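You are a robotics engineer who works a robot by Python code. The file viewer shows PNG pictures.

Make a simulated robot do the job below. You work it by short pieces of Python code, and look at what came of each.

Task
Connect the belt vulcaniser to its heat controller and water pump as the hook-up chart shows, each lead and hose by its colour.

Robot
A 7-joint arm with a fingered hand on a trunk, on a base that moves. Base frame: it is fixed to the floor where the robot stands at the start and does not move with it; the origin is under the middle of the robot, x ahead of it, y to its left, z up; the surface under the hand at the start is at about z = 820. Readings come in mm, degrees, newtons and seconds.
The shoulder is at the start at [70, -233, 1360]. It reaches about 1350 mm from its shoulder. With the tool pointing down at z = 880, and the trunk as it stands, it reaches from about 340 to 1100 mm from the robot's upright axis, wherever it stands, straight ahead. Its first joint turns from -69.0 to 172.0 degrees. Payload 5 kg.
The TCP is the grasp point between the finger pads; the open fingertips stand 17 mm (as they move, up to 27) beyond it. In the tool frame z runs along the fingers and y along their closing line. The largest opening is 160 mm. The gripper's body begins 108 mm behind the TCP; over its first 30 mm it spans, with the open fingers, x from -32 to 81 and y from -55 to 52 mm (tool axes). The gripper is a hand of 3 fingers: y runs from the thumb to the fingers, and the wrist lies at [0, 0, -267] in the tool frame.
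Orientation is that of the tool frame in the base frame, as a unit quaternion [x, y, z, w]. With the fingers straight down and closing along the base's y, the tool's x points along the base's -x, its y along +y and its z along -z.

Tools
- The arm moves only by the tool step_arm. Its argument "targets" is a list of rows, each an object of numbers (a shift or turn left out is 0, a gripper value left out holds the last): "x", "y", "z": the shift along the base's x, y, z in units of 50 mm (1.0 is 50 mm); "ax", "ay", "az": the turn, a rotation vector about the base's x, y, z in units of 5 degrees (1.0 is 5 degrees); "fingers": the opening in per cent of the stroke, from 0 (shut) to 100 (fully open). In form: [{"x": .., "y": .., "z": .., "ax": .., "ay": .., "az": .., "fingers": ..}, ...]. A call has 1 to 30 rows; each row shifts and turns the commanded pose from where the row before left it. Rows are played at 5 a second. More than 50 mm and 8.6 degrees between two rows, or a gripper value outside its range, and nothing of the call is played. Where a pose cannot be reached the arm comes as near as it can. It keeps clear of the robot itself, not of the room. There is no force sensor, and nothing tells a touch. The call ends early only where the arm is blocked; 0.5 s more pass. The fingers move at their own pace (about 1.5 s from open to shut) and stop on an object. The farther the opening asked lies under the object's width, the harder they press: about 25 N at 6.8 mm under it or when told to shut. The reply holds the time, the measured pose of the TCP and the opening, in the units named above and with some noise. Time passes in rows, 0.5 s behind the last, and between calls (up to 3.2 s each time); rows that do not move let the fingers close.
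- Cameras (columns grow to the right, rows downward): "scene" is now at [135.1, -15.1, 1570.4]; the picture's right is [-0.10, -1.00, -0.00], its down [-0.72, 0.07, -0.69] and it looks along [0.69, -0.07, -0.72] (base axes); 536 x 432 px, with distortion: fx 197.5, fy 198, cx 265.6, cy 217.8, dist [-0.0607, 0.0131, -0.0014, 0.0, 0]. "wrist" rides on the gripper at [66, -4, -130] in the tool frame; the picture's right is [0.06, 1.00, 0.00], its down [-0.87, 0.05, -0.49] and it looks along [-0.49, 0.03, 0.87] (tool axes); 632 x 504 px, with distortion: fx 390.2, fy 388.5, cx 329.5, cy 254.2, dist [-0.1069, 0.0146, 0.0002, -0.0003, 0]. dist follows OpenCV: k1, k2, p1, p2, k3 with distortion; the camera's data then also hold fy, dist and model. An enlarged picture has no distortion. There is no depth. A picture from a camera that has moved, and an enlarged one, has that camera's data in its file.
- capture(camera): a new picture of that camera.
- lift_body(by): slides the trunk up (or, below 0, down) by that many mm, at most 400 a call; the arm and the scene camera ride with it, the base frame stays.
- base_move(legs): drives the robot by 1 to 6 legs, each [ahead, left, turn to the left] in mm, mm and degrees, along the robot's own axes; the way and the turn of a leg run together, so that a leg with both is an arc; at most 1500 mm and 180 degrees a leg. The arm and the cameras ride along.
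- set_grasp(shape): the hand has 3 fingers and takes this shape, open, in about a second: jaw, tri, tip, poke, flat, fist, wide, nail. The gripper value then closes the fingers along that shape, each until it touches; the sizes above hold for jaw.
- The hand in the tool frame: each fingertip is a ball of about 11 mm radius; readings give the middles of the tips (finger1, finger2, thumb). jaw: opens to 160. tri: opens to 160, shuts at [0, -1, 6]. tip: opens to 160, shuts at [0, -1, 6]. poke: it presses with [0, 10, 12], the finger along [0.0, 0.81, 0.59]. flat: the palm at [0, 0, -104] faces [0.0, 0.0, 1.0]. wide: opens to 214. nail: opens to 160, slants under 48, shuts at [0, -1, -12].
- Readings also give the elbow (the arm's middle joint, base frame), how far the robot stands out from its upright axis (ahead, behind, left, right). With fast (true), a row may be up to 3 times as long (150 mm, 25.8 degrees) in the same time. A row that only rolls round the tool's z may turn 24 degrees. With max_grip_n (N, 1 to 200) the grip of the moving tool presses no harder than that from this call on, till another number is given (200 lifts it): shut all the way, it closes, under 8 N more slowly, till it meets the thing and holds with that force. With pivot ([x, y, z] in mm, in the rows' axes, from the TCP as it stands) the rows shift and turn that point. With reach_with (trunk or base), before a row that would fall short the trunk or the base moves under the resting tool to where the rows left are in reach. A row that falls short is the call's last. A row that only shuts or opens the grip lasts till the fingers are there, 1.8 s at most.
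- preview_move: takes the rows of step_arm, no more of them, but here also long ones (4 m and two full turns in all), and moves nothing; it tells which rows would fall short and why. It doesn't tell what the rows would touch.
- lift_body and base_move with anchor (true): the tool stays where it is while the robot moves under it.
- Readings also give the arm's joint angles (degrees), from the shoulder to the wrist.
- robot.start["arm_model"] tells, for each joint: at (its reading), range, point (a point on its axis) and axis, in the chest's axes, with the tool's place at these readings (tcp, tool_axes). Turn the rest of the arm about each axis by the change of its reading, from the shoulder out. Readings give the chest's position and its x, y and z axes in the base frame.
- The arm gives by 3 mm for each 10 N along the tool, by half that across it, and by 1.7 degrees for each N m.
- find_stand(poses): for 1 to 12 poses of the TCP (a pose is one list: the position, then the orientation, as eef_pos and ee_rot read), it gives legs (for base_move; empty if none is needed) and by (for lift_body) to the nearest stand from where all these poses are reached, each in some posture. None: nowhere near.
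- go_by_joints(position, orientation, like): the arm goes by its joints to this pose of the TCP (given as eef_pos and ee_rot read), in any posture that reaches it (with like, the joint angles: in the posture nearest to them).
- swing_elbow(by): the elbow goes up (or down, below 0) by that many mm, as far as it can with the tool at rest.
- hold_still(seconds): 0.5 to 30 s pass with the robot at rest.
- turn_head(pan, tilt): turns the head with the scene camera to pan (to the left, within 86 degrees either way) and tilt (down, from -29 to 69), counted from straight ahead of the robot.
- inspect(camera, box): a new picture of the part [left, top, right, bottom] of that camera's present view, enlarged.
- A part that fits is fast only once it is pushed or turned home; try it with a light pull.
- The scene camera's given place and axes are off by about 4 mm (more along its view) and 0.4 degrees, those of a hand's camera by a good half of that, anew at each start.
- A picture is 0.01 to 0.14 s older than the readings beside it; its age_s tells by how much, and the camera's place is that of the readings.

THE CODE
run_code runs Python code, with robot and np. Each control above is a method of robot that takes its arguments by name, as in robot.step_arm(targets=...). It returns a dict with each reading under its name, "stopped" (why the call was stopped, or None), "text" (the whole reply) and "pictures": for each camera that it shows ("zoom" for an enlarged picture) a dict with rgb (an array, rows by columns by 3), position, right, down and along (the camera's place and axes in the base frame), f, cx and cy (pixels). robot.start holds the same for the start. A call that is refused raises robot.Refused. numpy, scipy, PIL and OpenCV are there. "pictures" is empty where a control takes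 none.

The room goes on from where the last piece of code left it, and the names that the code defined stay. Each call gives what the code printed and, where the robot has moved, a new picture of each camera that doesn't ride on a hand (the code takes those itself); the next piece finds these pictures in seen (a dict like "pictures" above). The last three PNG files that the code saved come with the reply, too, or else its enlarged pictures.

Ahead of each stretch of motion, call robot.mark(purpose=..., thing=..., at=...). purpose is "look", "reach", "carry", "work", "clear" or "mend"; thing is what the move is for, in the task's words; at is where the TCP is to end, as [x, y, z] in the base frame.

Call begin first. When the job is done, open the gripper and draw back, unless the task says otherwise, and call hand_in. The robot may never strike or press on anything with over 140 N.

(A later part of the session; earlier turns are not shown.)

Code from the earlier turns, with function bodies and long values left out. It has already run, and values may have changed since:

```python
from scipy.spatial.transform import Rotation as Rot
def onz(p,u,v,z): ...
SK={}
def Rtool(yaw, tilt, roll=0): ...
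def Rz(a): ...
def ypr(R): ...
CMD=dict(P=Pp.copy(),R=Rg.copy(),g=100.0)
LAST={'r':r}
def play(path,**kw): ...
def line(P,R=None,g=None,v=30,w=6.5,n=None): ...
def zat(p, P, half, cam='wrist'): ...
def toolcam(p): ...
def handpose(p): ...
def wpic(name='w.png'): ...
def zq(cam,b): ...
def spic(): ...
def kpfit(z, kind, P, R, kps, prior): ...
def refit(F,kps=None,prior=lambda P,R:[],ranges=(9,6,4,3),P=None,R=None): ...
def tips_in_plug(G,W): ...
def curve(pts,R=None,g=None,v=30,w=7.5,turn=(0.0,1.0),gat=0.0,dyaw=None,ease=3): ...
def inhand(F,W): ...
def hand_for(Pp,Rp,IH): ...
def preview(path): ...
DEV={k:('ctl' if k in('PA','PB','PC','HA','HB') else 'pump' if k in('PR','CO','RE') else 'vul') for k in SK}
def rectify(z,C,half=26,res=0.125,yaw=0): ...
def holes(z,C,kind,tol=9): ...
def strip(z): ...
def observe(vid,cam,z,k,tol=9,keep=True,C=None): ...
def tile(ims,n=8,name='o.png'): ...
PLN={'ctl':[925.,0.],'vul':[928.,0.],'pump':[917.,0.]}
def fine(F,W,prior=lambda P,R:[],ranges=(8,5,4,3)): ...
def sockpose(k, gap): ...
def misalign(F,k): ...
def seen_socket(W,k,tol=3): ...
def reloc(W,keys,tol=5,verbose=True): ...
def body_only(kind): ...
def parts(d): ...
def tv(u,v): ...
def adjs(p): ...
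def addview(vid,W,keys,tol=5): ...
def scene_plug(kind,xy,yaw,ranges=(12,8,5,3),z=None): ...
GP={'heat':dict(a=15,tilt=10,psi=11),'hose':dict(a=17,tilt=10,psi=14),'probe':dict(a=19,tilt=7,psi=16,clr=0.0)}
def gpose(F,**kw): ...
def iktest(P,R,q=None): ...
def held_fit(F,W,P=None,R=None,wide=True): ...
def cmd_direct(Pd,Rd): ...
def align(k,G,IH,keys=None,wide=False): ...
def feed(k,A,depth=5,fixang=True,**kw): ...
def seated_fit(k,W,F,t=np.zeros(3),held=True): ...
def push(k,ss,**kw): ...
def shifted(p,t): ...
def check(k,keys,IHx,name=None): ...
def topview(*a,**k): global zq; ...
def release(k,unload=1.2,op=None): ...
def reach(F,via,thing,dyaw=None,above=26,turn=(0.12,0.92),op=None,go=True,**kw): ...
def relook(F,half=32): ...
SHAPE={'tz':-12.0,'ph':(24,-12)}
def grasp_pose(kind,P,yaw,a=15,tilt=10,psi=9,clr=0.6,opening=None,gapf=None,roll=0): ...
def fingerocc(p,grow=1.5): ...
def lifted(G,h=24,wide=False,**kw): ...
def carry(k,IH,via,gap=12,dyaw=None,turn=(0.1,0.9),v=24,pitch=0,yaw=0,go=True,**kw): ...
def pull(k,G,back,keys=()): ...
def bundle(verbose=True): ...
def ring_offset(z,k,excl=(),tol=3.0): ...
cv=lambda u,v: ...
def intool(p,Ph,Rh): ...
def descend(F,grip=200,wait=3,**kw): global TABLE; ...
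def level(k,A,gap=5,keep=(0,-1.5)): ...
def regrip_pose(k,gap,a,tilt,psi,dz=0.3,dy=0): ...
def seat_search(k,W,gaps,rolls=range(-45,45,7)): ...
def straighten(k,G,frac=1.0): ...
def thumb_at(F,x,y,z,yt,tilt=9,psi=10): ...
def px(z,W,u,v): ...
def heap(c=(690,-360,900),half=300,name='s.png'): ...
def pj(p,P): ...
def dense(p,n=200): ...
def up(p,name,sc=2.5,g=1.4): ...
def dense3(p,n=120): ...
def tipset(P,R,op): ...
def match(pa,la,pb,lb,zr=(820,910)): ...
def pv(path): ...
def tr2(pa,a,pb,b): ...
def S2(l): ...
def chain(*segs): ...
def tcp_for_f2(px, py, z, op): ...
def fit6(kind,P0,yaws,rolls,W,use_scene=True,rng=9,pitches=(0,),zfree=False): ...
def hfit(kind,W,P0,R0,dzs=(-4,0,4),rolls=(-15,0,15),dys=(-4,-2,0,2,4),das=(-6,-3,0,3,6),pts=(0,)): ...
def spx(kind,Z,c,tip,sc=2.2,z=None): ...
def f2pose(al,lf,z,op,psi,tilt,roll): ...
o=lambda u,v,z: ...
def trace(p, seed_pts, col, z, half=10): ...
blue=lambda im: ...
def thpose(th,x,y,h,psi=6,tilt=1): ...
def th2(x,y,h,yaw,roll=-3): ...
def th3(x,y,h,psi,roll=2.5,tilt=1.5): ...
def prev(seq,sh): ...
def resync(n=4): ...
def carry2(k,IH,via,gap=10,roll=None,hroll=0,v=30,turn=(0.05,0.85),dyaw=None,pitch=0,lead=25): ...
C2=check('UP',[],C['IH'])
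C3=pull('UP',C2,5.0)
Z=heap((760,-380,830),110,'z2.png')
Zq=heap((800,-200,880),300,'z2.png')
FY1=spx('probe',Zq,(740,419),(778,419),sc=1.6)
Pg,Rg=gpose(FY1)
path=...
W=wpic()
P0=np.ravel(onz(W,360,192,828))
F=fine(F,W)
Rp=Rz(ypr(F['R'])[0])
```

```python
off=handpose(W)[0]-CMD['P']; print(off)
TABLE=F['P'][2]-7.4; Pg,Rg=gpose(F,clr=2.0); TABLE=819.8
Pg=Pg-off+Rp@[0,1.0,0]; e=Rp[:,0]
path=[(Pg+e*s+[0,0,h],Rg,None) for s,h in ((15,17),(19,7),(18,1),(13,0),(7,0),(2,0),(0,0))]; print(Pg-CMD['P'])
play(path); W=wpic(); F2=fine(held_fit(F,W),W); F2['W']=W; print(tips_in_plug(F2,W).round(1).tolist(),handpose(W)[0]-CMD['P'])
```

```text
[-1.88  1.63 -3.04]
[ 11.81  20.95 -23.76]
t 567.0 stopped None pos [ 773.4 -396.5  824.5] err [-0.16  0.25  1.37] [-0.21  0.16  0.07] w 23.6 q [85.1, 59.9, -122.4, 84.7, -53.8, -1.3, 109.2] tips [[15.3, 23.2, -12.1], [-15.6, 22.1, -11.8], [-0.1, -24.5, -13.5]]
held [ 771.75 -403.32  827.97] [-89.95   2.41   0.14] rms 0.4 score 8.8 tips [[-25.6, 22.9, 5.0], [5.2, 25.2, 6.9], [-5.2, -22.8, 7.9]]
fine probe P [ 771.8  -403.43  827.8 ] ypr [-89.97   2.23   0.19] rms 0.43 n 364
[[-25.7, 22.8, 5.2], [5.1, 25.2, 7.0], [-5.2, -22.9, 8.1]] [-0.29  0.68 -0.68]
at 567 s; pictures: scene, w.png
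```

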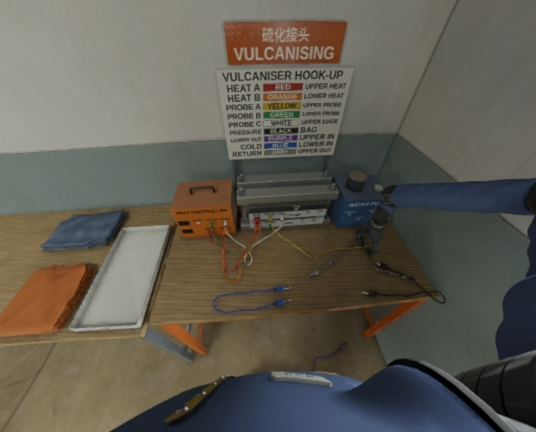

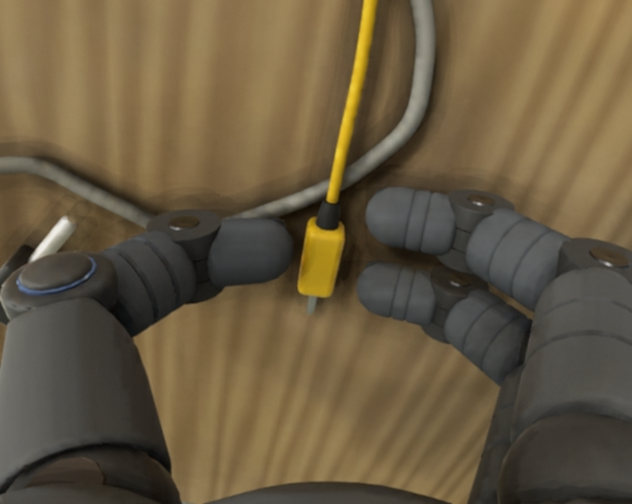

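```python
P1=CMD['P']+Rp@[-1.2,-0.5,-1.8]; R1=CMD['R']
play([(P1,R1,None),(P1,R1,0)]+[(P1,R1,None)]*2,max_grip_n=5)
W=wpic(); G=fine(held_fit(F2,W),W); G.update(W=W,IH=inhand(G,W)); print(tips_in_plug(G,W).round(1).tolist(),handpose(W)[0]-CMD['P'])
robot.mark(purpose='carry',thing='yellow lead plug to PROBE A',at=(SK['PA']-[40,0,0]).tolist())
G1=lifted(G,h=24,wide=True)
```

```text
t 568.7 stopped None pos [ 772.  -394.9  821.6] err [-1.04  0.65  0.27] [-0.14  0.24 -0.09] w 8.1 q [84.8, 59.8, -122.3, 84.6, -53.8, -1.2, 109.3] tips [[14.6, 12.8, -12.8], [-14.4, 12.8, -10.7], [0.4, -18.0, -13.9]]
held [ 770.59 -400.95  827.75] [-93.02   0.32   4.84] rms 0.47 score 8.7 tips [[-23.4, 11.1, 3.9], [5.2, 15.8, 2.3], [-4.4, -16.7, 8.0]]
fine probe P [ 770.64 -401.23  827.38] ypr [-93.03   0.04   4.41] rms 0.56 n 203
[[-23.7, 11.1, 4.5], [5.0, 15.7, 2.8], [-4.7, -16.8, 8.2]] [-1.57  1.14 -0.99]
t 569.8 stopped None pos [ 773.1 -395.3  845.8] err [0.06 0.25 0.47] [-0.21  0.16  0.07] w 8.0 q [85.6, 60.6, -121.4, 85.7, -55.3, -1.6, 109.3] tips [[14.6, 12.8, -12.8], [-14.4, 12.8, -10.7], [0.4, -18.0, -13.9]]
held [ 771.29 -401.21  852.13] [-93.35  -3.01   3.66] rms 0.56 score 9.0 tips [[-24.2, 11.0, 7.0], [4.3, 15.7, 3.8], [-5.0, -16.9, 9.3]]
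fine probe P [ 771.29 -400.86  852.55] ypr [-93.4   -3.78   3.54] rms 0.57 n 209
shift in hand [-0.47 -0.07  0.61] [ 1.56 -3.64  0.4 ] tips [[-23.8, 11.0, 6.9], [4.6, 15.7, 3.4], [-4.5, -16.9, 8.9]]
at 570 s; pictures: scene, w.png, o.png
```

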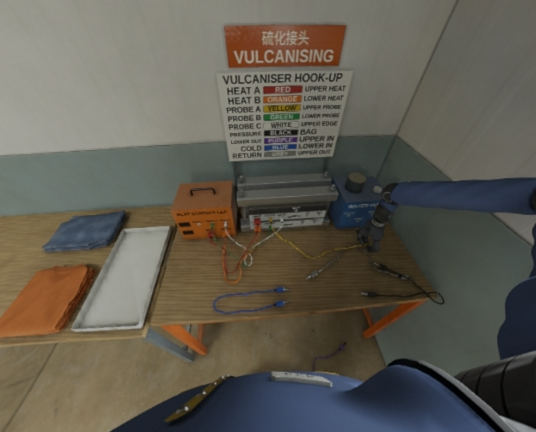

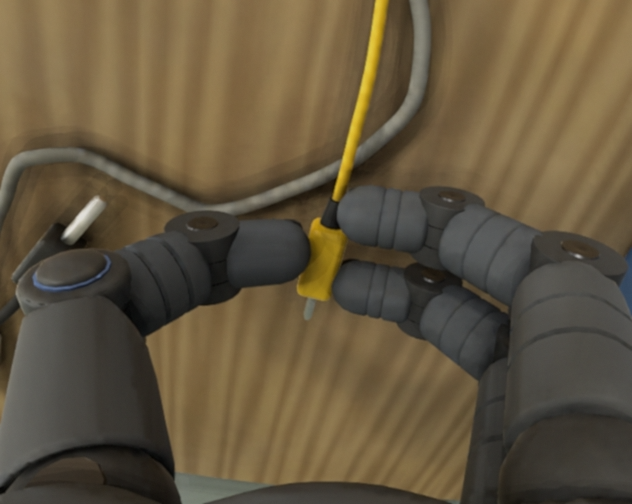

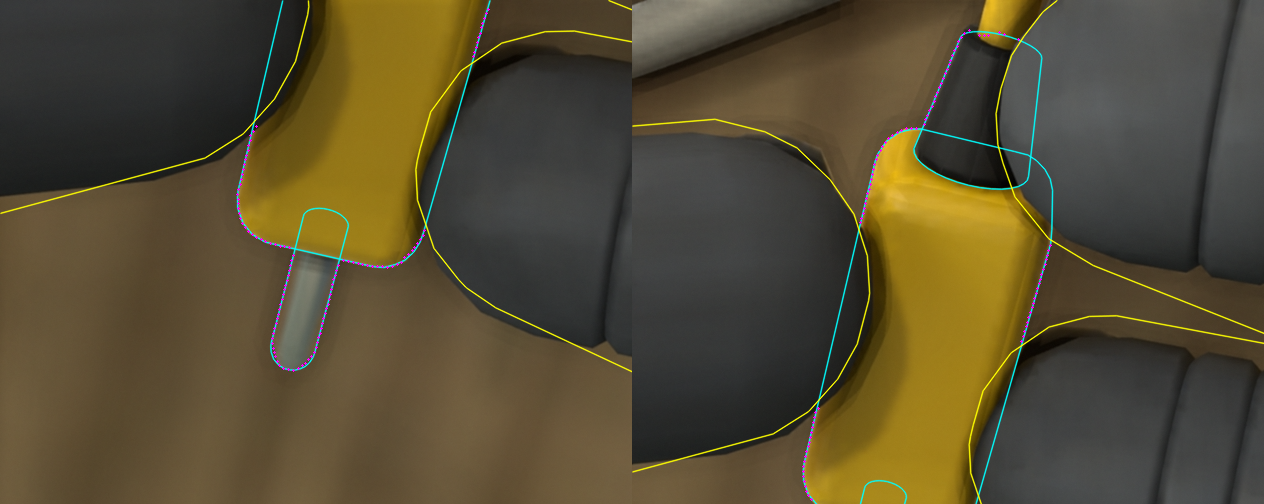

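```python
IH=G1['IH']
path=carry2('PA',IH,[(765,-345,930),(735,-120,1060),(745,200,1090),(805,430,1010)],gap=11,v=38,turn=(0.05,0.7),pitch=-2)
if pv(path):
    play(path,max_grip_n=6); A=align('PA',G1,IH,keys=['PA'],wide=True); Z=heap((780,260,900),260)
```

```text
hand [893.5 483.2 932.7] [ 8.67  0.3  -0.37]
rows 31
every row is in reach
t 577.7 stopped None pos [892.8 483.1 932.2] err [-0.67 -0.1  -0.52] [ 0.06 -0.15 -0.29] w 6.2 q [87.3, -14.3, -117.9, 54.3, -66.0, 13.0, 63.6] tips [[14.6, 12.8, -12.8], [-14.4, 12.8, -10.7], [0.2, -17.1, -13.8]]
reloc ['PA'] [-0.11  0.25 -0.08] res [0.0] sd [0.87 0.1  0.97]
held [902.42 483.79 935.38] [-1.02 -4.13  1.66] rms 0.7 score 7.5 tips [[-23.9, 10.7, 9.5], [4.5, 15.2, 5.1], [-4.9, -16.5, 10.0]]
fine probe P [901.75 483.68 936.63] ypr [-1.04 -3.32  2.86] rms 0.66 n 197
shift in hand [0.04 0.27 0.2 ] [ 0.49 -1.13 -0.53] tips [[-23.5, 10.9, 7.6], [5.0, 15.4, 3.6], [-4.4, -16.2, 8.9]]
PA tip - socket (along, left, up) [-10.43   1.3   -1.21] angles [ 0.1  -3.32  2.86]
hand-cmd [ 0.73  1.06 -2.18]
at 578 s; pictures: scene, w.png, o.png, s.png
```

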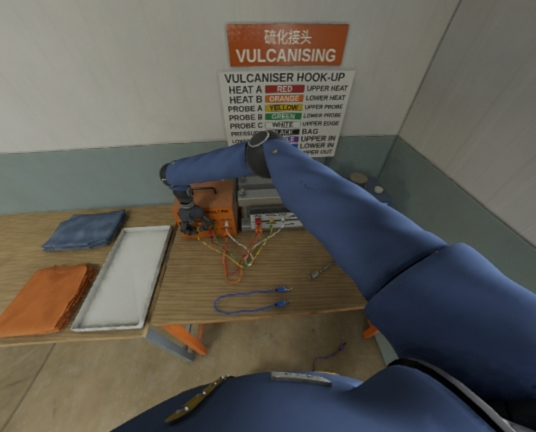

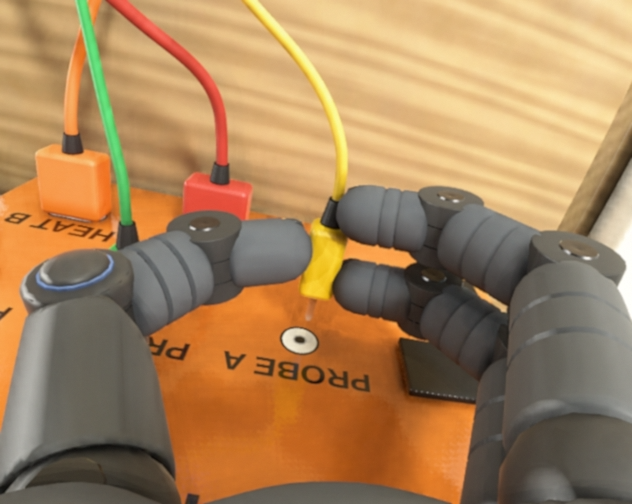

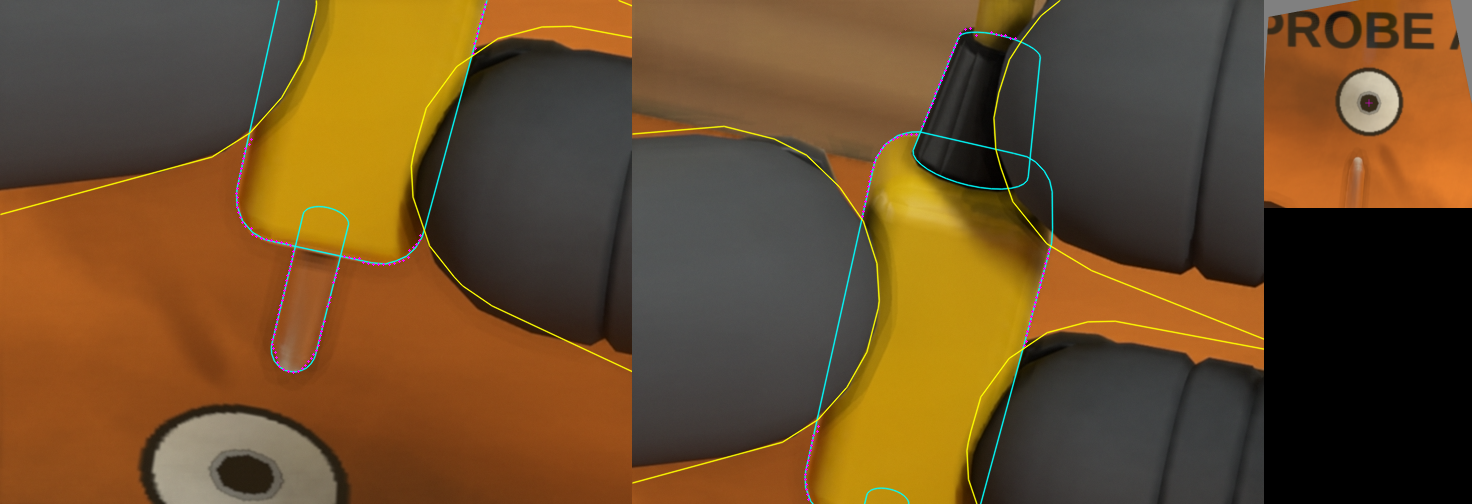

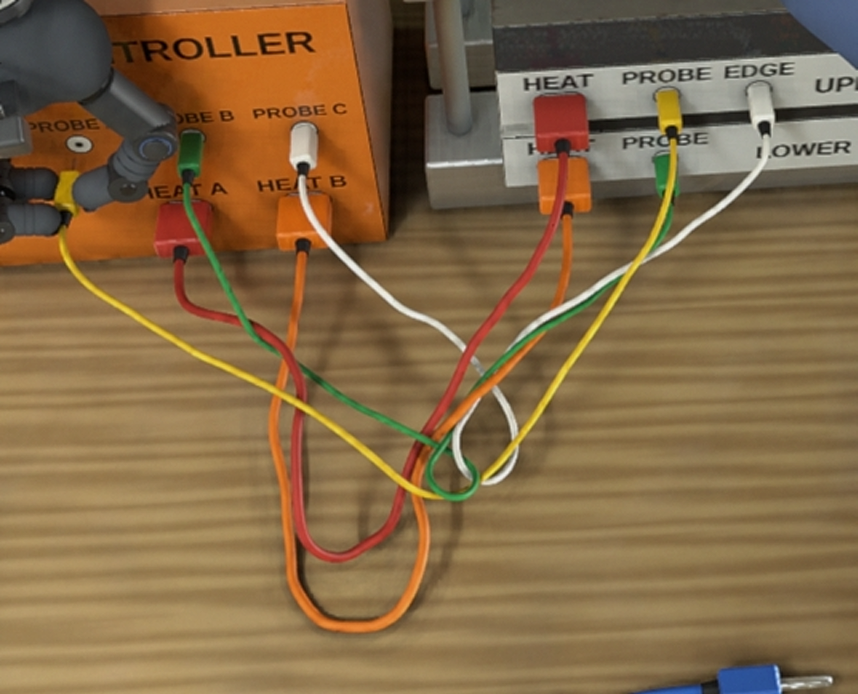

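```python
robot.mark(purpose='work',thing='press the yellow plug into PROBE A',at=(CMD['P']+[25,0,0]).tolist())
feed('PA',A,depth=8,fixang=False,max_grip_n=8)
C=check('PA',[],A['IH'],name='w.png'); print(C['gap'])
```

```text
correction [-0.03 -1.3   1.21] [-0.  0.  0.]
t 579.2 stopped None pos [909.8 481.9 934.5] err [-2.07  0.36  0.57] [ 0.18 -0.14 -0.29] w 5.9 q [87.0, -15.2, -118.6, 50.5, -66.2, 14.6, 61.3] tips [[14.5, 12.7, -11.8], [-14.4, 12.8, -10.7], [0.5, -17.1, -14.0]]
PA face of plug - socket [-8.32 -0.15 -0.1 ] angles [ 1.69 -1.71 -1.64] rms 0.54 n 173
ring [0.16 0.32] score 0.44 103 t [ 0.   -1.2   0.71] -> [ 0.05 -1.35  0.32]
PA face of plug - socket [-8.44 -0.33 -0.15] angles [ 1.64 -2.37 -1.64] rms 0.55 n 174
hand - cmd [-1.88  0.62 -1.36] tips [[-23.1, 11.1, 7.0], [5.4, 15.2, 4.7], [-5.2, -16.5, 7.7]]
8.440013659238945
at 579 s; pictures: scene, w.png, o.png
```

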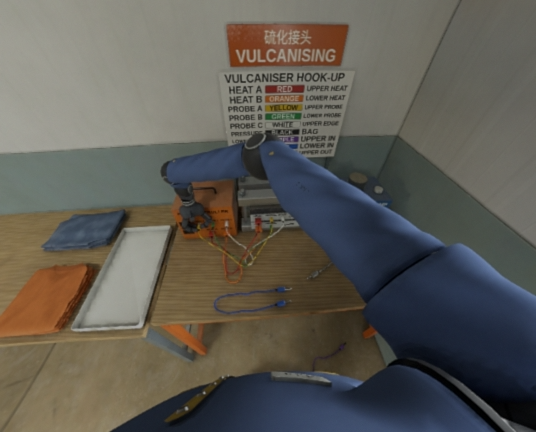

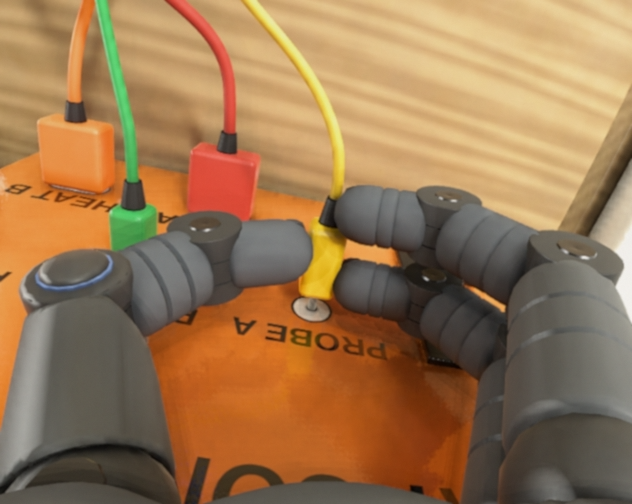

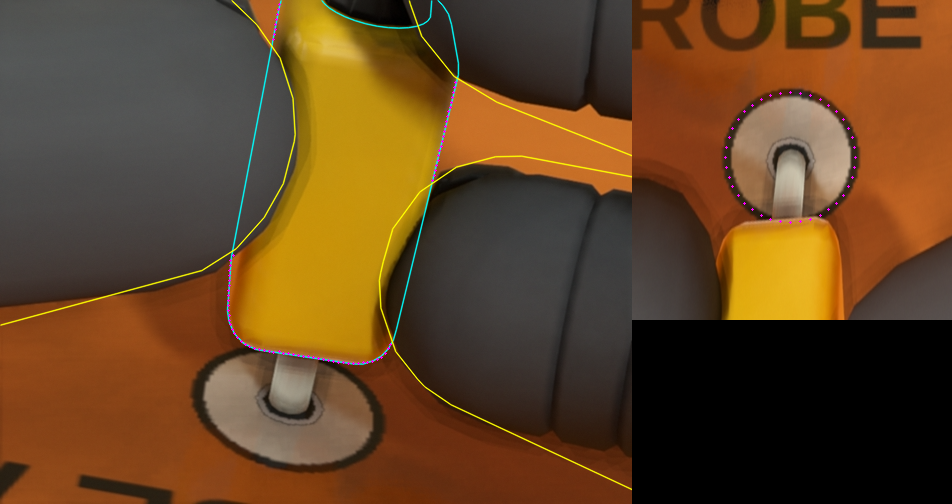

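```python
S=spic(); z1=zat(S,np.array([920,482,1010.]),60,'scene'); up(z1,'z1.png',2,1.4)
z2=zq('wrist',[100,330,560,504]); up(z2,'z2.png',1.6,1.2)
print(LAST['r']['text']); print(handpose(C['W'])[0]+C['t'])
```

```text
time_s: 579.2
eef_pos: [909.8, 481.9, 934.5]
ee_rot: [-0.073, 0.997, -0.002, -0.001]
grip_width: 5.9
shape: nail
fingertips: [[14.5, 12.7, -11.8], [-14.4, 12.8, -10.7], [0.5, -17.1, -14.0]]
joint angles: [87.0, -15.2, -118.6, 50.5, -66.2, 14.6, 61.3]
elbow: [671.1, 154.8, 1452.7]
joints allow a turn about the tool's z of: [130.0, -250.0]
trunk travel left (down, up): [-889.0, 51.0]
robot x, y, heading: [73.9, 210.9, -0.1]
stands out: [897.0, 280.0, 353.0, 318.0]
chest position: [76.2, 210.7, 1497.9]
chest axes: [[1.0, -0.0019, -0.005], [0.0019, 1.0, 0.0002], [0.005, -0.0002, 1.0]]
head pan, tilt: [-5.7, 46.3]
[910.   482.19 932.57]
at 579 s; pictures: z1.png, z2.png
```

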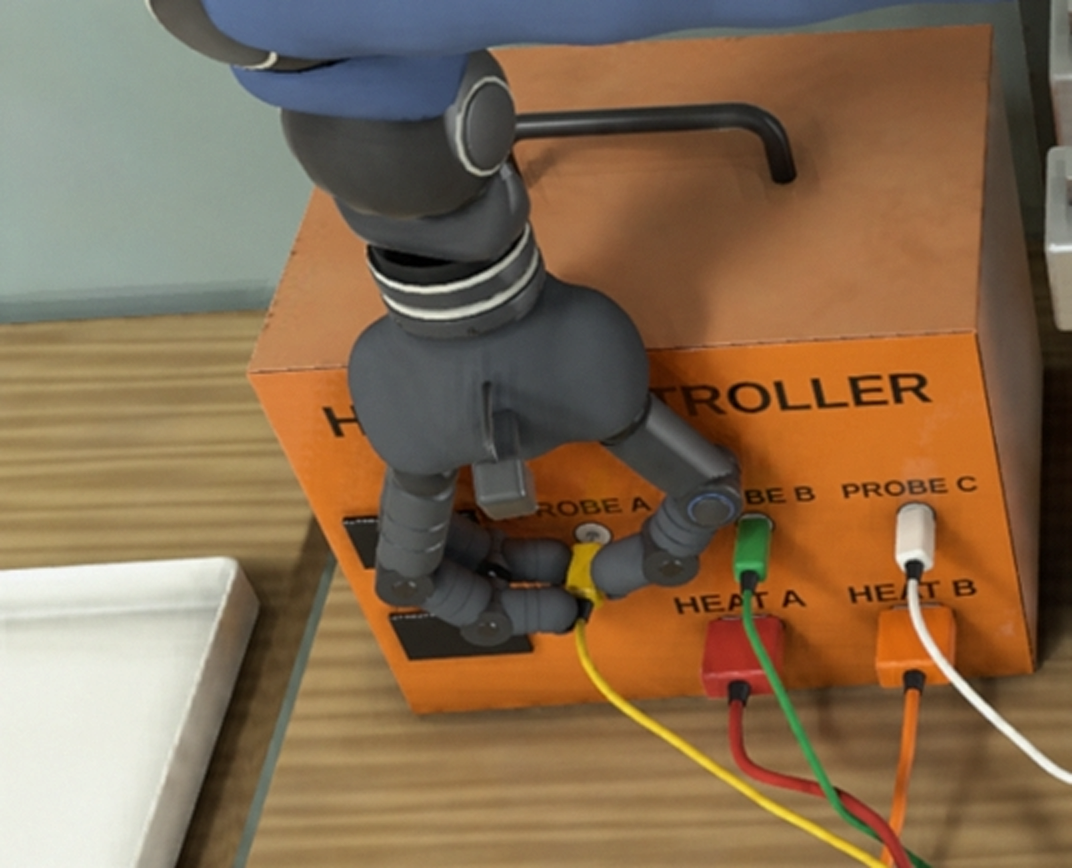

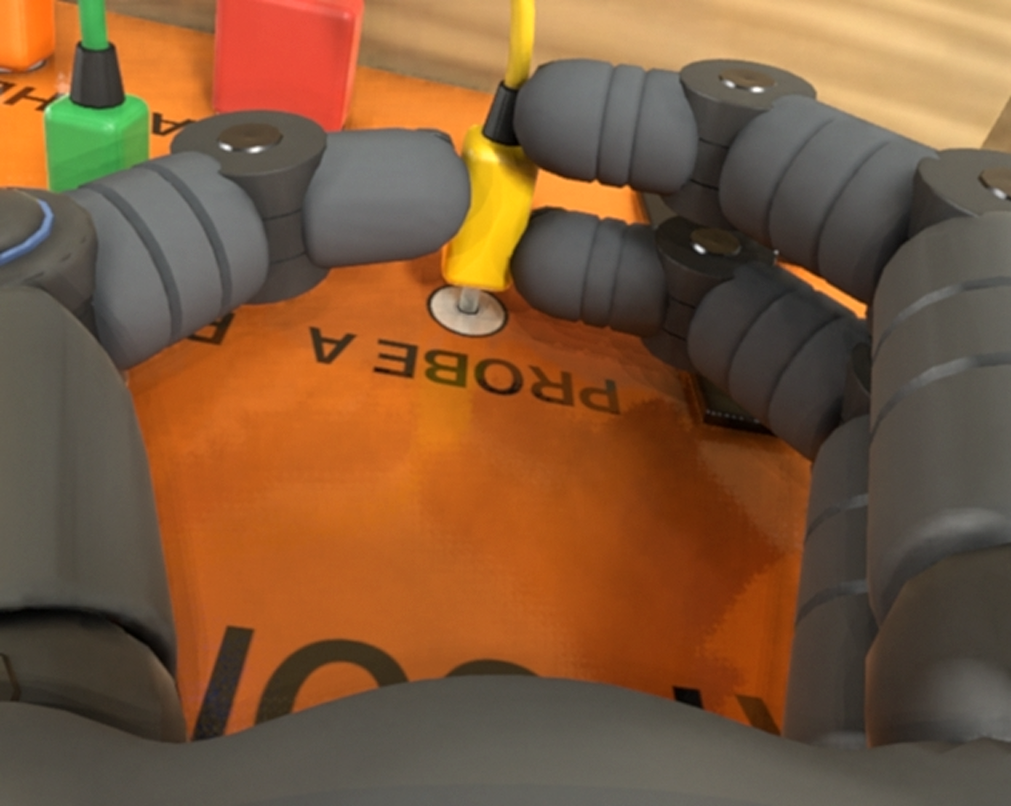

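```python
Rs=Rz(PLN[DEV['PA']][1]); Ph=handpose(C['W'])[0]+C['t']; piv=C['P']+C['t']+Rs@[0,0,5.5]; P0=CMD['P'].copy(); R0=CMD['R'].copy()
path=[]
for s,b in ((.3,-1.0),(.65,-1.6),(1,-1.6)):
    dR=Rot.from_rotvec(Rs[:,1]*np.radians(-6.5*s)).as_matrix(); path.append((P0+(piv+dR@(Ph-piv)-Ph)+Rs@[b,0,0],dR@R0,None))
print(path[-1][0]-P0,ypr(path[-1][1]@Rtool(0,0).T))
play(path,max_grip_n=4)
push('PA',(1.5,3.5,5.5),max_grip_n=8)
C2=check('PA',[],C['IH'],name='w.png'); print(C2['gap'])
```

```text
[-0.24  0.   -0.76] [ 8.73 -6.11 -1.48]
t 580.3 stopped None pos [909.6 481.7 931.9] err [-2.03  0.16 -1.27] [-0.23 -0.23  0.07] w 6.0 q [88.1, -13.6, -119.3, 57.8, -63.0, 6.6, 66.4] tips [[14.5, 12.7, -11.8], [-14.2, 12.3, -10.3], [-0.4, -16.6, -13.6]]
t 581.2 stopped None pos [913.  482.  932.7] err [-4.12  0.57 -0.47] [-0.24 -0.12  0.07] w 6.0 q [88.0, -13.8, -119.4, 56.9, -63.1, 7.0, 65.8] tips [[14.5, 12.7, -11.8], [-14.2, 12.3, -10.3], [-0.4, -16.6, -13.6]]
PA face of plug - socket [-8.01 -0.86 -0.39] angles [ 2.75 -0.71 -1.4 ] rms 0.75 n 180
ring [-0.48 -0.56] score 0.4 86 t [ 0.   -0.43  0.85] -> [0.47 0.1  0.89]
PA face of plug - socket [-7.66 -0.32 -0.42] angles [ 2.87  0.8  -0.97] rms 0.72 n 182
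hand - cmd [-4.18  0.73 -1.03] tips [[-22.3, 12.1, 2.6], [6.2, 15.2, 4.7], [-4.3, -15.2, 6.7]]
7.6568922840378235
at 581 s; pictures: scene, w.png, o.png
```

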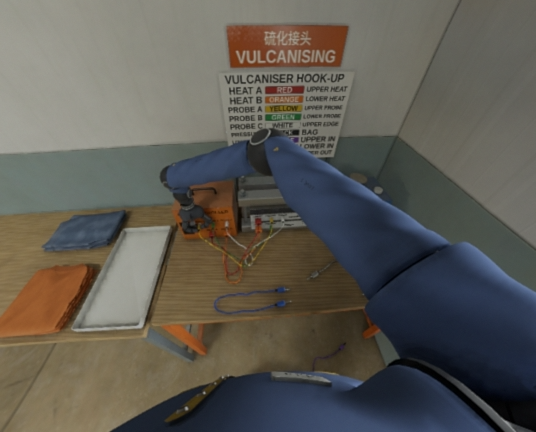

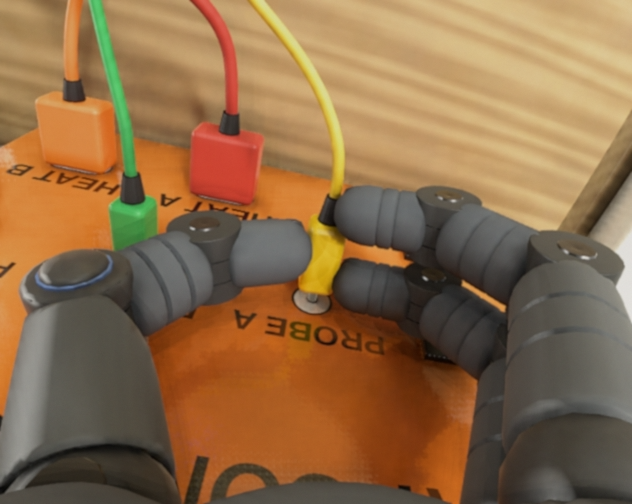

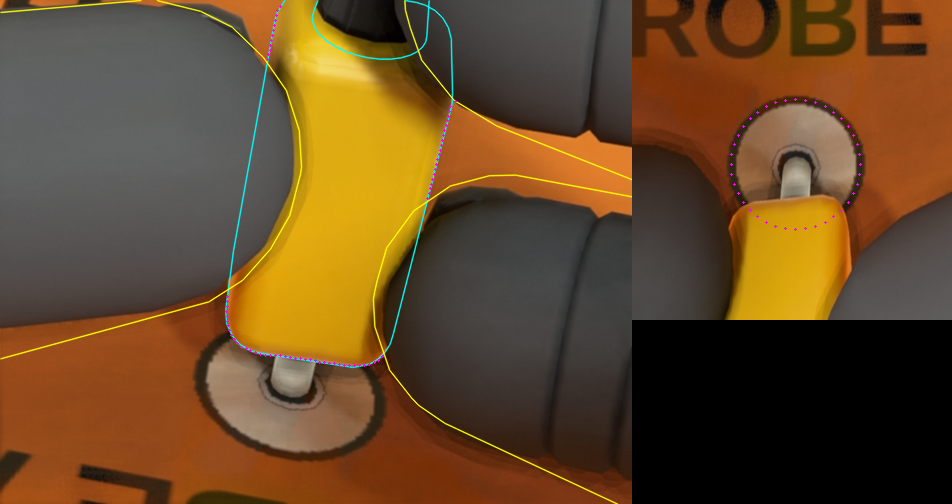

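```python
P0=CMD['P'].copy(); base=np.array([-0.6,0.8,-1.2])
Pu=P0+Rs@[-3.4,0,0]
Pr,Rr=regrip_pose('PA',7.7,a=13,tilt=6,psi=5,dz=2.0,dy=-0.3); Pr=Pr-base; print(Pr-Pu)
robot.mark(purpose='mend',thing='yellow plug in PROBE A',at=Pr.tolist())
play([(Pu,CMD['R'],None),(Pu,CMD['R'],20/1.6)],max_grip_n=200)
play([((Pu+Pr)/2,Rr,None),(Pr,Rr,None)])
C3=check('PA',[],inhand(C2,wpic()),name='w.png'); print(C3['gap'])
```

```text
[-5.19 -0.93 -4.04]
t 582.7 stopped None pos [913.2 481.5 932.4] err [-0.52  0.   -0.77] [-0.23 -0.23 -0.04] w 20.2 q [88.0, -13.7, -119.3, 57.3, -63.1, 6.7, 66.0] tips [[15.1, 19.7, -12.1], [-15.3, 20.8, -12.2], [-0.4, -21.8, -13.7]]
t 583.5 stopped None pos [907.4 480.1 929.6] err [-1.13 -0.47  0.48] [ 0.27 -0.19 -0.17] w 20.4 q [87.2, -12.1, -117.4, 59.0, -63.0, 4.8, 70.8] tips [[15.1, 19.7, -12.1], [-15.3, 20.8, -12.2], [-0.4, -21.8, -13.7]]
PA face of plug - socket [-8.05 -0.35  0.22] angles [ 2.98 -3.45 -6.18] rms 0.54 n 358
ring [ 0.4  -0.48] score 0.43 81 t [ 0.   -0.13  0.21] -> [ 0.31 -0.5   0.37]
PA face of plug - socket [-7.67 -0.7   0.33] angles [ 2.97 -3.52 -6.2 ] rms 0.57 n 365
hand - cmd [-1.86 -0.32 -0.48] tips [[-28.3, 18.6, 4.0], [2.0, 20.5, 5.8], [-11.7, -22.4, 1.8]]
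7.672399181088813
at 583 s; pictures: scene, w.png, o.png
```

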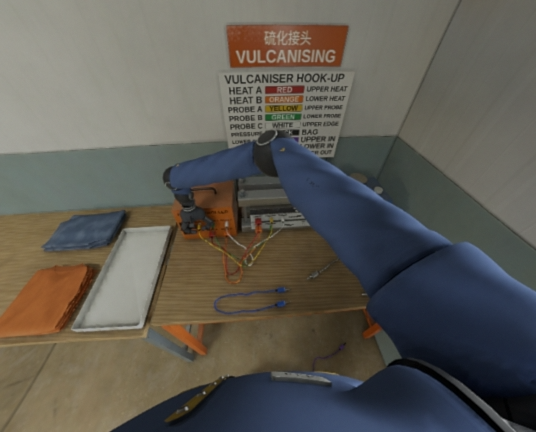

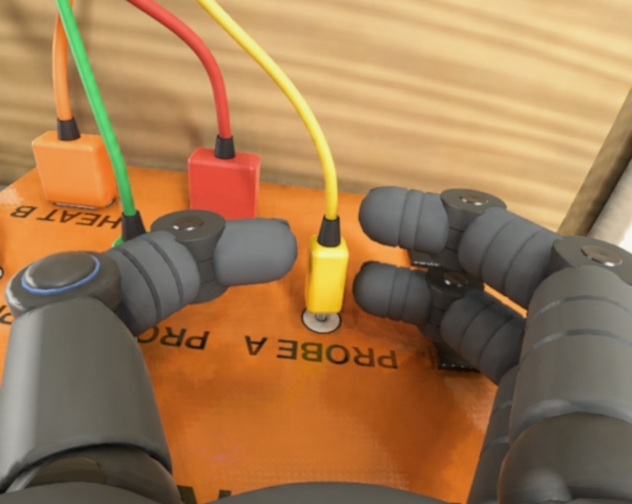

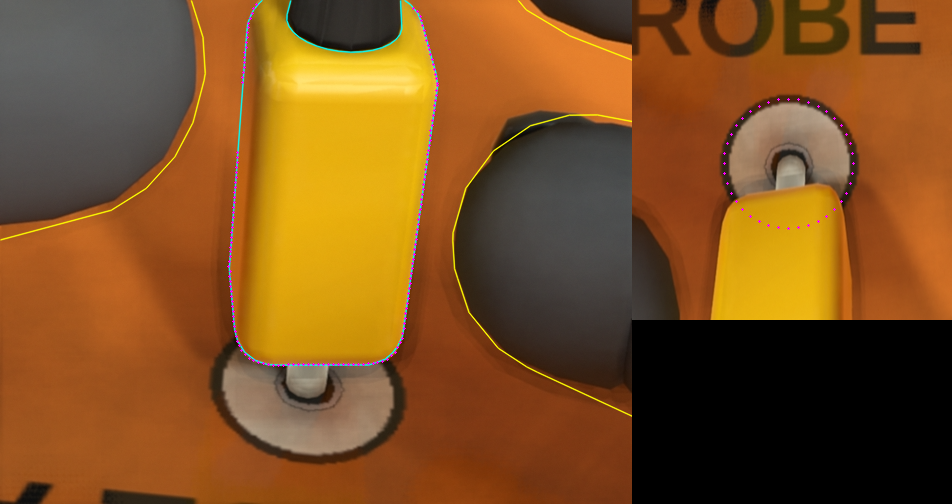

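```python
P1=CMD['P']+Rs@[1.6,0,-1.8]; R1=Rz(3)@CMD['R']
play([(P1,R1,None),(P1,R1,0),(P1,R1,None)],max_grip_n=16)
W=wpic(); G=seated_fit('PA',W,C3,C3['t']); C4=check('PA',[],inhand(G,W)); 
Ps,Rs_=straighten('PA',C4); print(Ps-CMD['P'],Rot.from_matrix(Rs_@CMD['R'].T).as_rotvec(degrees=True))
```

```text
t 585.0 stopped None pos [908.6 481.1 925.9] err [-1.53  0.57 -1.42] [ 0.12 -0.19 -0.19] w 7.6 q [87.2, -12.1, -118.0, 58.8, -62.2, 5.4, 67.8] tips [[14.7, 12.0, -12.7], [-15.6, 14.6, -12.0], [0.6, -15.9, -13.5]]
PA face of plug - socket [-5.77 -0.85  0.51] angles [ 3.91 -2.5  -6.01] rms 0.73 n 200
PA face of plug - socket [-6.13 -0.44  0.61] angles [ 3.93 -2.15 -6.03] rms 0.67 n 226
ring [0.24 1.52] score 0.38 80 t [ 0.   -0.07  0.48] -> [-0.61 -0.39 -0.42]
PA face of plug - socket [-7.02 -0.79 -0.04] angles [ 4.02 -1.71 -5.92] rms 0.62 n 225
hand - cmd [-0.92 -0.29 -1.71] tips [[-26.3, 11.2, -0.3], [3.7, 15.6, 1.8], [-10.6, -15.7, -1.3]]
[-0.43  2.36  1.01] [-0.03  1.71 -4.02]
at 585 s; pictures: scene, w.png, o.png
```

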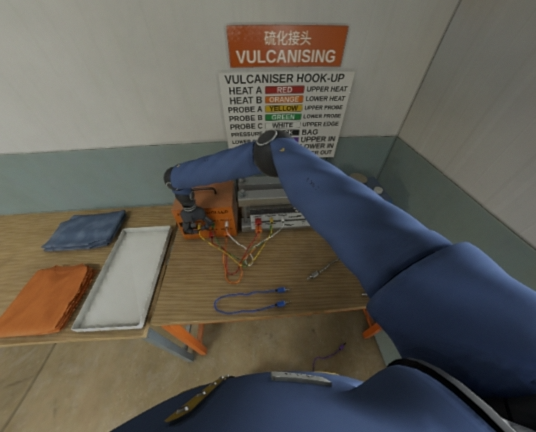

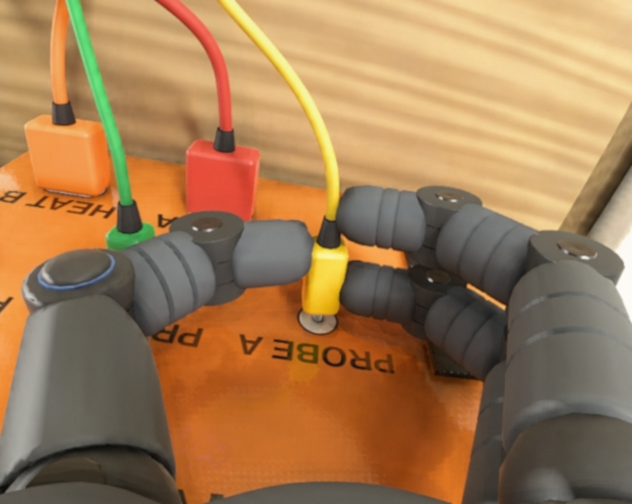

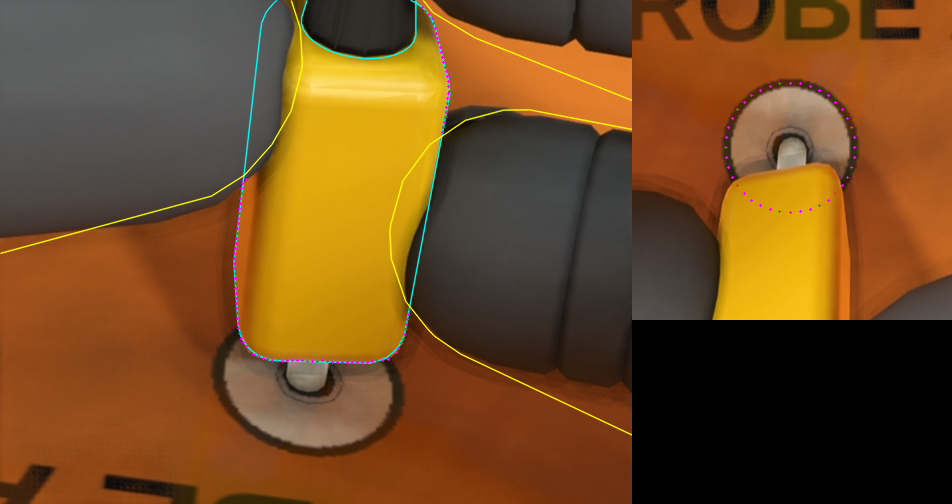

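```python
C4b=dict(C4,R=C4['R']@Rot.from_euler('y',0.6,degrees=True).as_matrix()); Ps,Rq=straighten('PA',C4b); n=Rs[:,0]
robot.mark(purpose='work',thing='press the yellow plug into PROBE A',at=(Ps+n*7).tolist())
path=line(Ps,Rq,n=2)+[(Ps+n*s,Rq,None) for s in (2,4.5,7,9,10.5)]
play(path,max_grip_n=20)
C5=check('PA',[],C4['IH'],name='w.png'); print(C5['gap'])
```

```text
t 586.7 stopped None pos [916.3 483.4 927.7] err [-4.04  0.75 -0.28] [-0.08 -0.16 -0.04] w 6.8 q [86.4, -13.5, -117.5, 54.7, -63.9, 7.1, 69.0] tips [[14.7, 12.0, -12.7], [-15.6, 14.6, -12.0], [0.6, -15.9, -13.5]]
PA face of plug - socket [-0.17 -0.18  0.59] angles [-0.84 -0.76 -5.89] rms 0.61 n 217
ring [-0.16  0.48] score 0.4 55 t [ 0.   -0.31  0.06] -> [-0.22 -0.16 -0.17]
PA face of plug - socket [-0.47 -0.03  0.45] angles [-0.81 -0.71 -5.87] rms 0.57 n 216
hand - cmd [-4.6   0.26 -0.77] tips [[-26.3, 11.0, 0.3], [3.6, 15.9, 2.5], [-10.1, -15.7, -0.6]]
0.47117338797261976
at 587 s; pictures: scene, w.png, o.png
```

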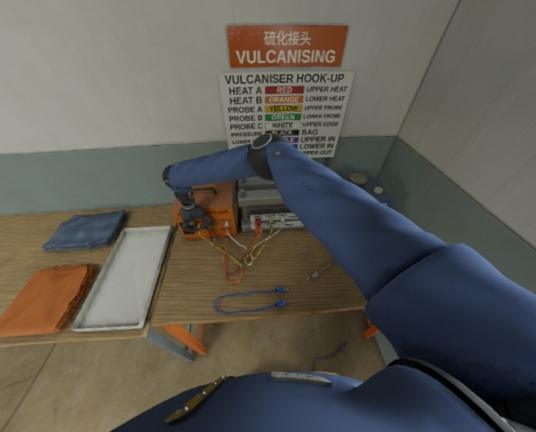

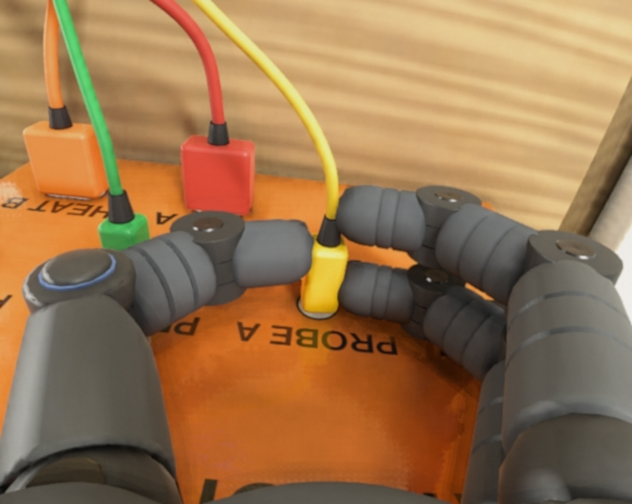

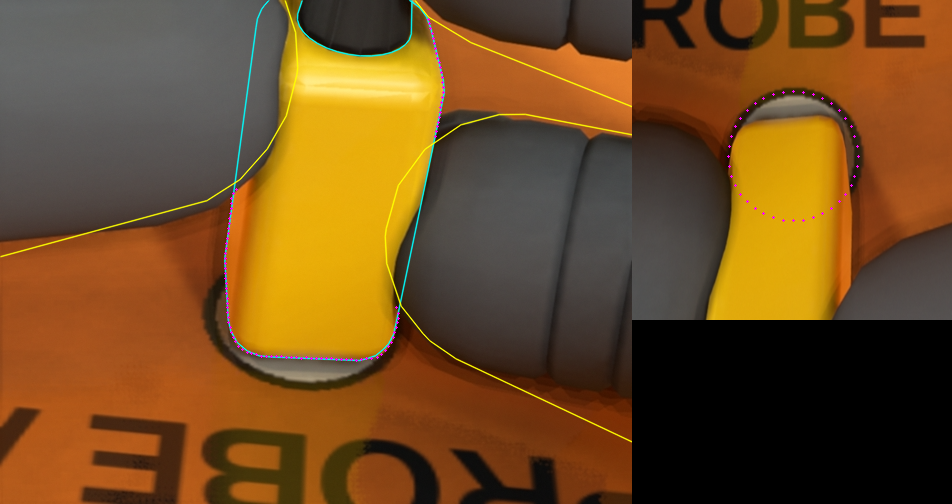

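```python
push('PA',(1.3,)); C6=check('PA',[],C5['IH']); print(C6['gap'])
C7=pull('PA',C6,6.0); print(C7['gap'])
```

```text
t 587.1 stopped None pos [916.5 483.8 927.5] err [-5.14  1.18 -0.48] [-0.08 -0.16 -0.04] w 6.9 q [86.4, -13.7, -117.5, 54.4, -63.9, 7.1, 68.9] tips [[14.7, 12.0, -12.7], [-15.6, 14.6, -12.0], [0.6, -15.9, -13.5]]
PA face of plug - socket [-0.12 -0.35  0.66] angles [-1.16 -0.95 -5.9 ] rms 0.66 n 222
ring [-0.4   0.56] score 0.39 55 t [ 0.   -0.48  0.17] -> [-0.23 -0.1  -0.12]
PA face of plug - socket [-0.45  0.03  0.45] angles [-1.15 -0.74 -5.89] rms 0.6 n 222
hand - cmd [-5.77  0.59 -0.9 ] tips [[-26.3, 11.0, 0.2], [3.6, 16.1, 2.4], [-9.9, -15.6, -0.7]]
0.4523299918229736
t 587.6 stopped None pos [915.9 483.4 927.8] err [ 0.26  0.66 -0.18] [ 0.04 -0.38 -0.15] w 6.8 q [86.5, -13.4, -117.3, 55.2, -64.0, 6.7, 69.3] tips [[14.7, 12.0, -12.7], [-15.6, 14.6, -12.0], [0.6, -15.9, -13.5]]
PA face of plug - socket [-0.07 -0.06  0.57] angles [-0.86 -0.46 -5.75] rms 0.59 n 225
ring [-0.08  0.48] score 0.39 53 t [ 0.   -0.35 -0.07] -> [-0.25 -0.28 -0.26]
PA face of plug - socket [-0.43 -0.    0.45] angles [-0.83 -0.12 -5.62] rms 0.55 n 227
hand - cmd [-0.28  0.29 -0.65] tips [[-26.7, 11.0, -0.1], [3.2, 15.9, 2.4], [-10.5, -15.7, -0.6]]
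0.43419671571264057
at 588 s; pictures: scene, o.png
```

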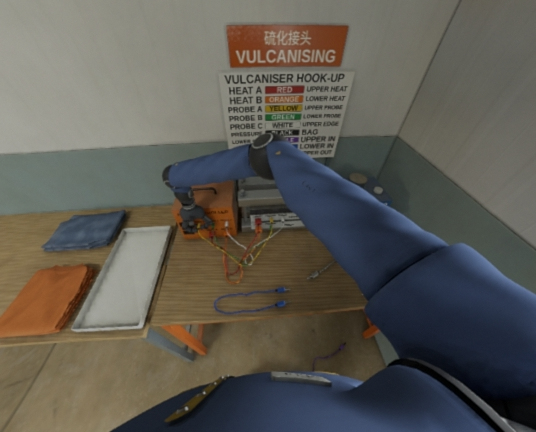

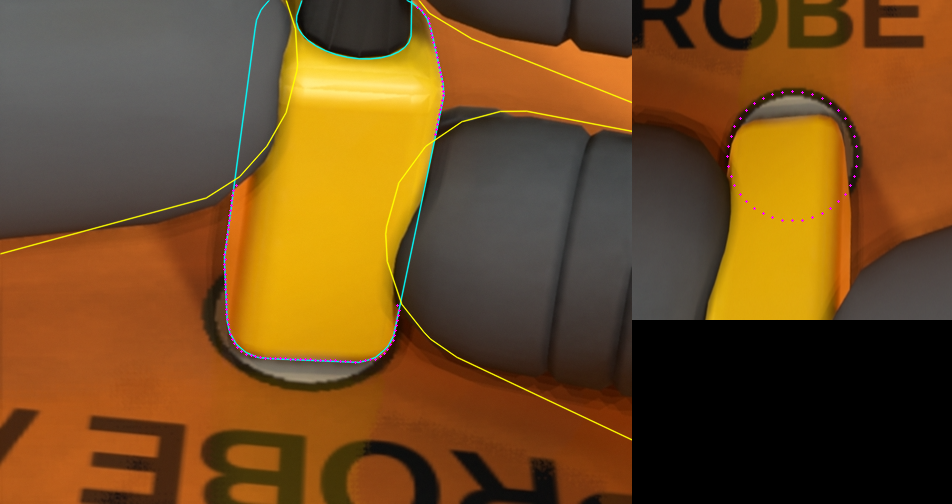

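```python
release('PA',unload=0.8,op=22)
P0=CMD['P'].copy()
path=curve([P0+[-4,0,24],P0+[-45,-10,65],(730,330,1020),(610,150,925)],Rtool(-80,7),v=36,w=8.2,turn=(0.15,1)); print(len(path))
if pv(path):
    play(path[:4]); robot.mark(purpose='reach',thing='blue hose plug',at=[590,115,838]); play(path[4:])
    r=robot.set_grasp(shape='tip'); LAST['r']=r; SHAPE['tz']=6.0; CMD['g']=100
    W=wpic(); Z=heap((580,130,900),120); Z1=heap((850,300,900),170,'z1.png')
```

```text
t 588.8 stopped None pos [914.  482.6 927.3] err [-2.44 -0.13 -0.68] [-0.08 -0.16 -0.04] w 23.0 q [86.5, -13.4, -117.3, 55.0, -64.0, 6.8, 69.1] tips [[15.6, 22.5, -11.3], [-15.6, 23.4, -12.1], [-0.1, -23.7, -13.5]]
18
would fall short: row 16, 18 (row 16: joint 5, 7 at its end (1 is at the shoulder); short by 10.0 mm and 2.0 degrees; the last pose is in reach with the trunk moved by -50.0 mm; with reach_with the robot looks for a place from which the rows are in reach)
at 589 s; pictures: scene
```

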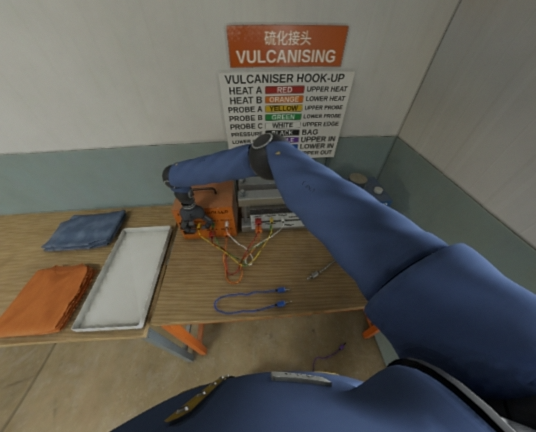

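```python
Z=heap((560,130,830),100)
for P_ in ([590,110,829],[525,110,829]): print(pj(Z,np.array(P_,float))*1.6)
```

```text
[462.98 294.32]
[483.06 429.56]
at 589 s; pictures: s.png
```

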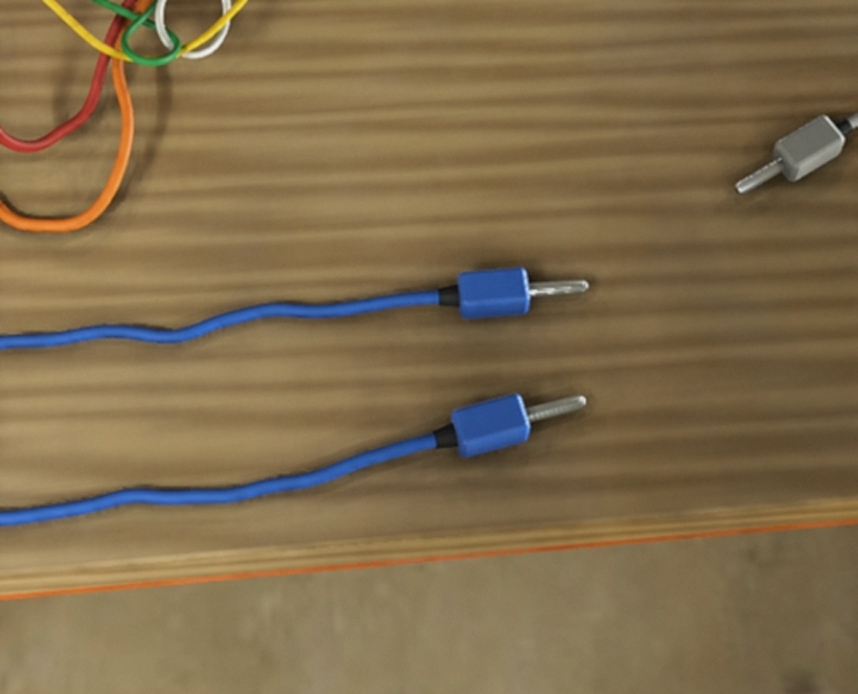

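```python
FB2=spx('hose',Z,(493,293),(590,286),sc=1.6); FB1=spx('hose',Z,(491,424),(586,400),sc=1.6)
GP['hose']=dict(a=15.5,tilt=6.5,psi=8,clr=0.4)
SHAPE['tz']=6.0; Pg,Rg=gpose(FB2); SHAPE['tz']=-12.0; print(Pg)
P0=CMD['P'].copy()
for hz,tn in ((40,(0.15,1)),(40,(0.4,1)),(30,(0.5,1))):
    path=curve([P0+[-4,0,24],P0+[-45,-10,65],(740,320,990),(640,150,905),Pg+[0,0,hz]],Rg,v=36,w=8.2,turn=tn); print(len(path)); pv(path)
```

```text
guess [589.23  95.19 828.8 ] -92
scene hose [589.71  95.14 828.8 ] -90.8 rms 0.33
guess [527.2 105.9 828.8] -82
scene hose [527.03 106.12 828.8 ] -81.4 rms 0.26
[589.09 106.58 838.26]
19
would fall short: row 19 (row 19: joint 5, 7 at its end (1 is at the shoulder); short by 10.0 mm and 1.0 degrees; the last pose is in reach with the trunk moved by 50.0 mm; with reach_with the robot looks for a place from which the rows are in reach)
21
would fall short: row 21 (row 21: joint 5, 7 at its end (1 is at the shoulder); short by 9.0 mm and 1.0 degrees; the last pose is in reach with the trunk moved by 50.0 mm; with reach_with the robot looks for a place from which the rows are in reach)
22
every row is in reach
at 589 s; pictures: scene, f.png
```

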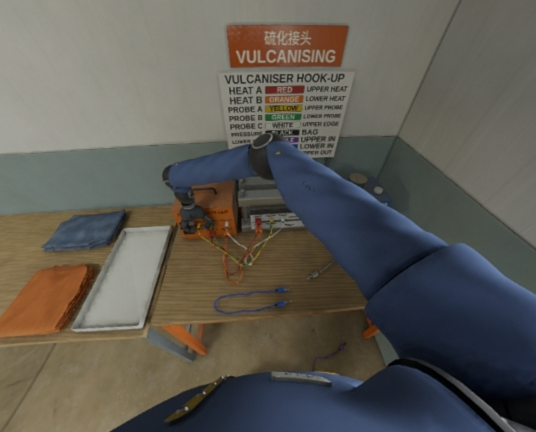

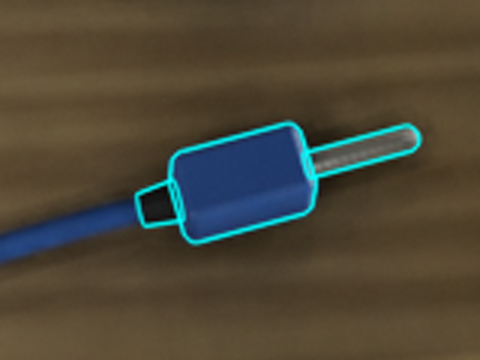

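```python
if pv(path):
    play(path[:4]); robot.mark(purpose='reach',thing='blue hose plug',at=Pg.tolist()); play(path[4:])
    r=robot.set_grasp(shape='tip'); LAST['r']=r; SHAPE['tz']=6.0; CMD['g']=100
    play([(CMD['P'],CMD['R'],30/1.6)])
    F=relook(FB2); Z=heap((590,100,980),60); Z1=heap((850,300,900),170,'z1.png')
```

```text
every row is in reach
t 590.2 stopped None pos [860.9 469.  992.2] err [-1.63  0.35 -0.76] [ 0.04 -0.38 -0.03] w 22.4 q [91.8, -7.9, -112.9, 71.5, -67.3, 3.5, 77.9] tips [[15.6, 22.5, -11.3], [-14.7, 22.0, -11.4], [0.1, -22.8, -13.2]]
t 594.7 stopped None pos [590.6 106.2 867.5] err [ 1.51 -0.38 -0.76] [0.3  0.45 0.35] w 22.4 q [70.8, 29.3, -103.9, 117.9, -84.0, -26.4, 173.2] tips [[15.6, 22.5, -11.3], [-14.7, 22.0, -11.4], [0.1, -22.8, -13.2]]
t 598.7 stopped None pos [590.8 105.2 867.7] err [ 1.71 -1.38 -0.56] [0.31 0.28 0.2 ] w 31.3 q [70.8, 29.4, -103.9, 118.0, -83.9, -26.4, 173.1] tips [[15.4, 25.3, 5.9], [-15.2, 24.9, 5.6], [0.1, -26.9, 4.8]]
relook [591.77  95.66 829.94] [-91.49  -0.56  -0.19] rms 0.58 score 8.8 hand-cmd [ 3.12 -1.74 -1.25]
at 599 s; pictures: scene, o.png, s.png, z1.png
```

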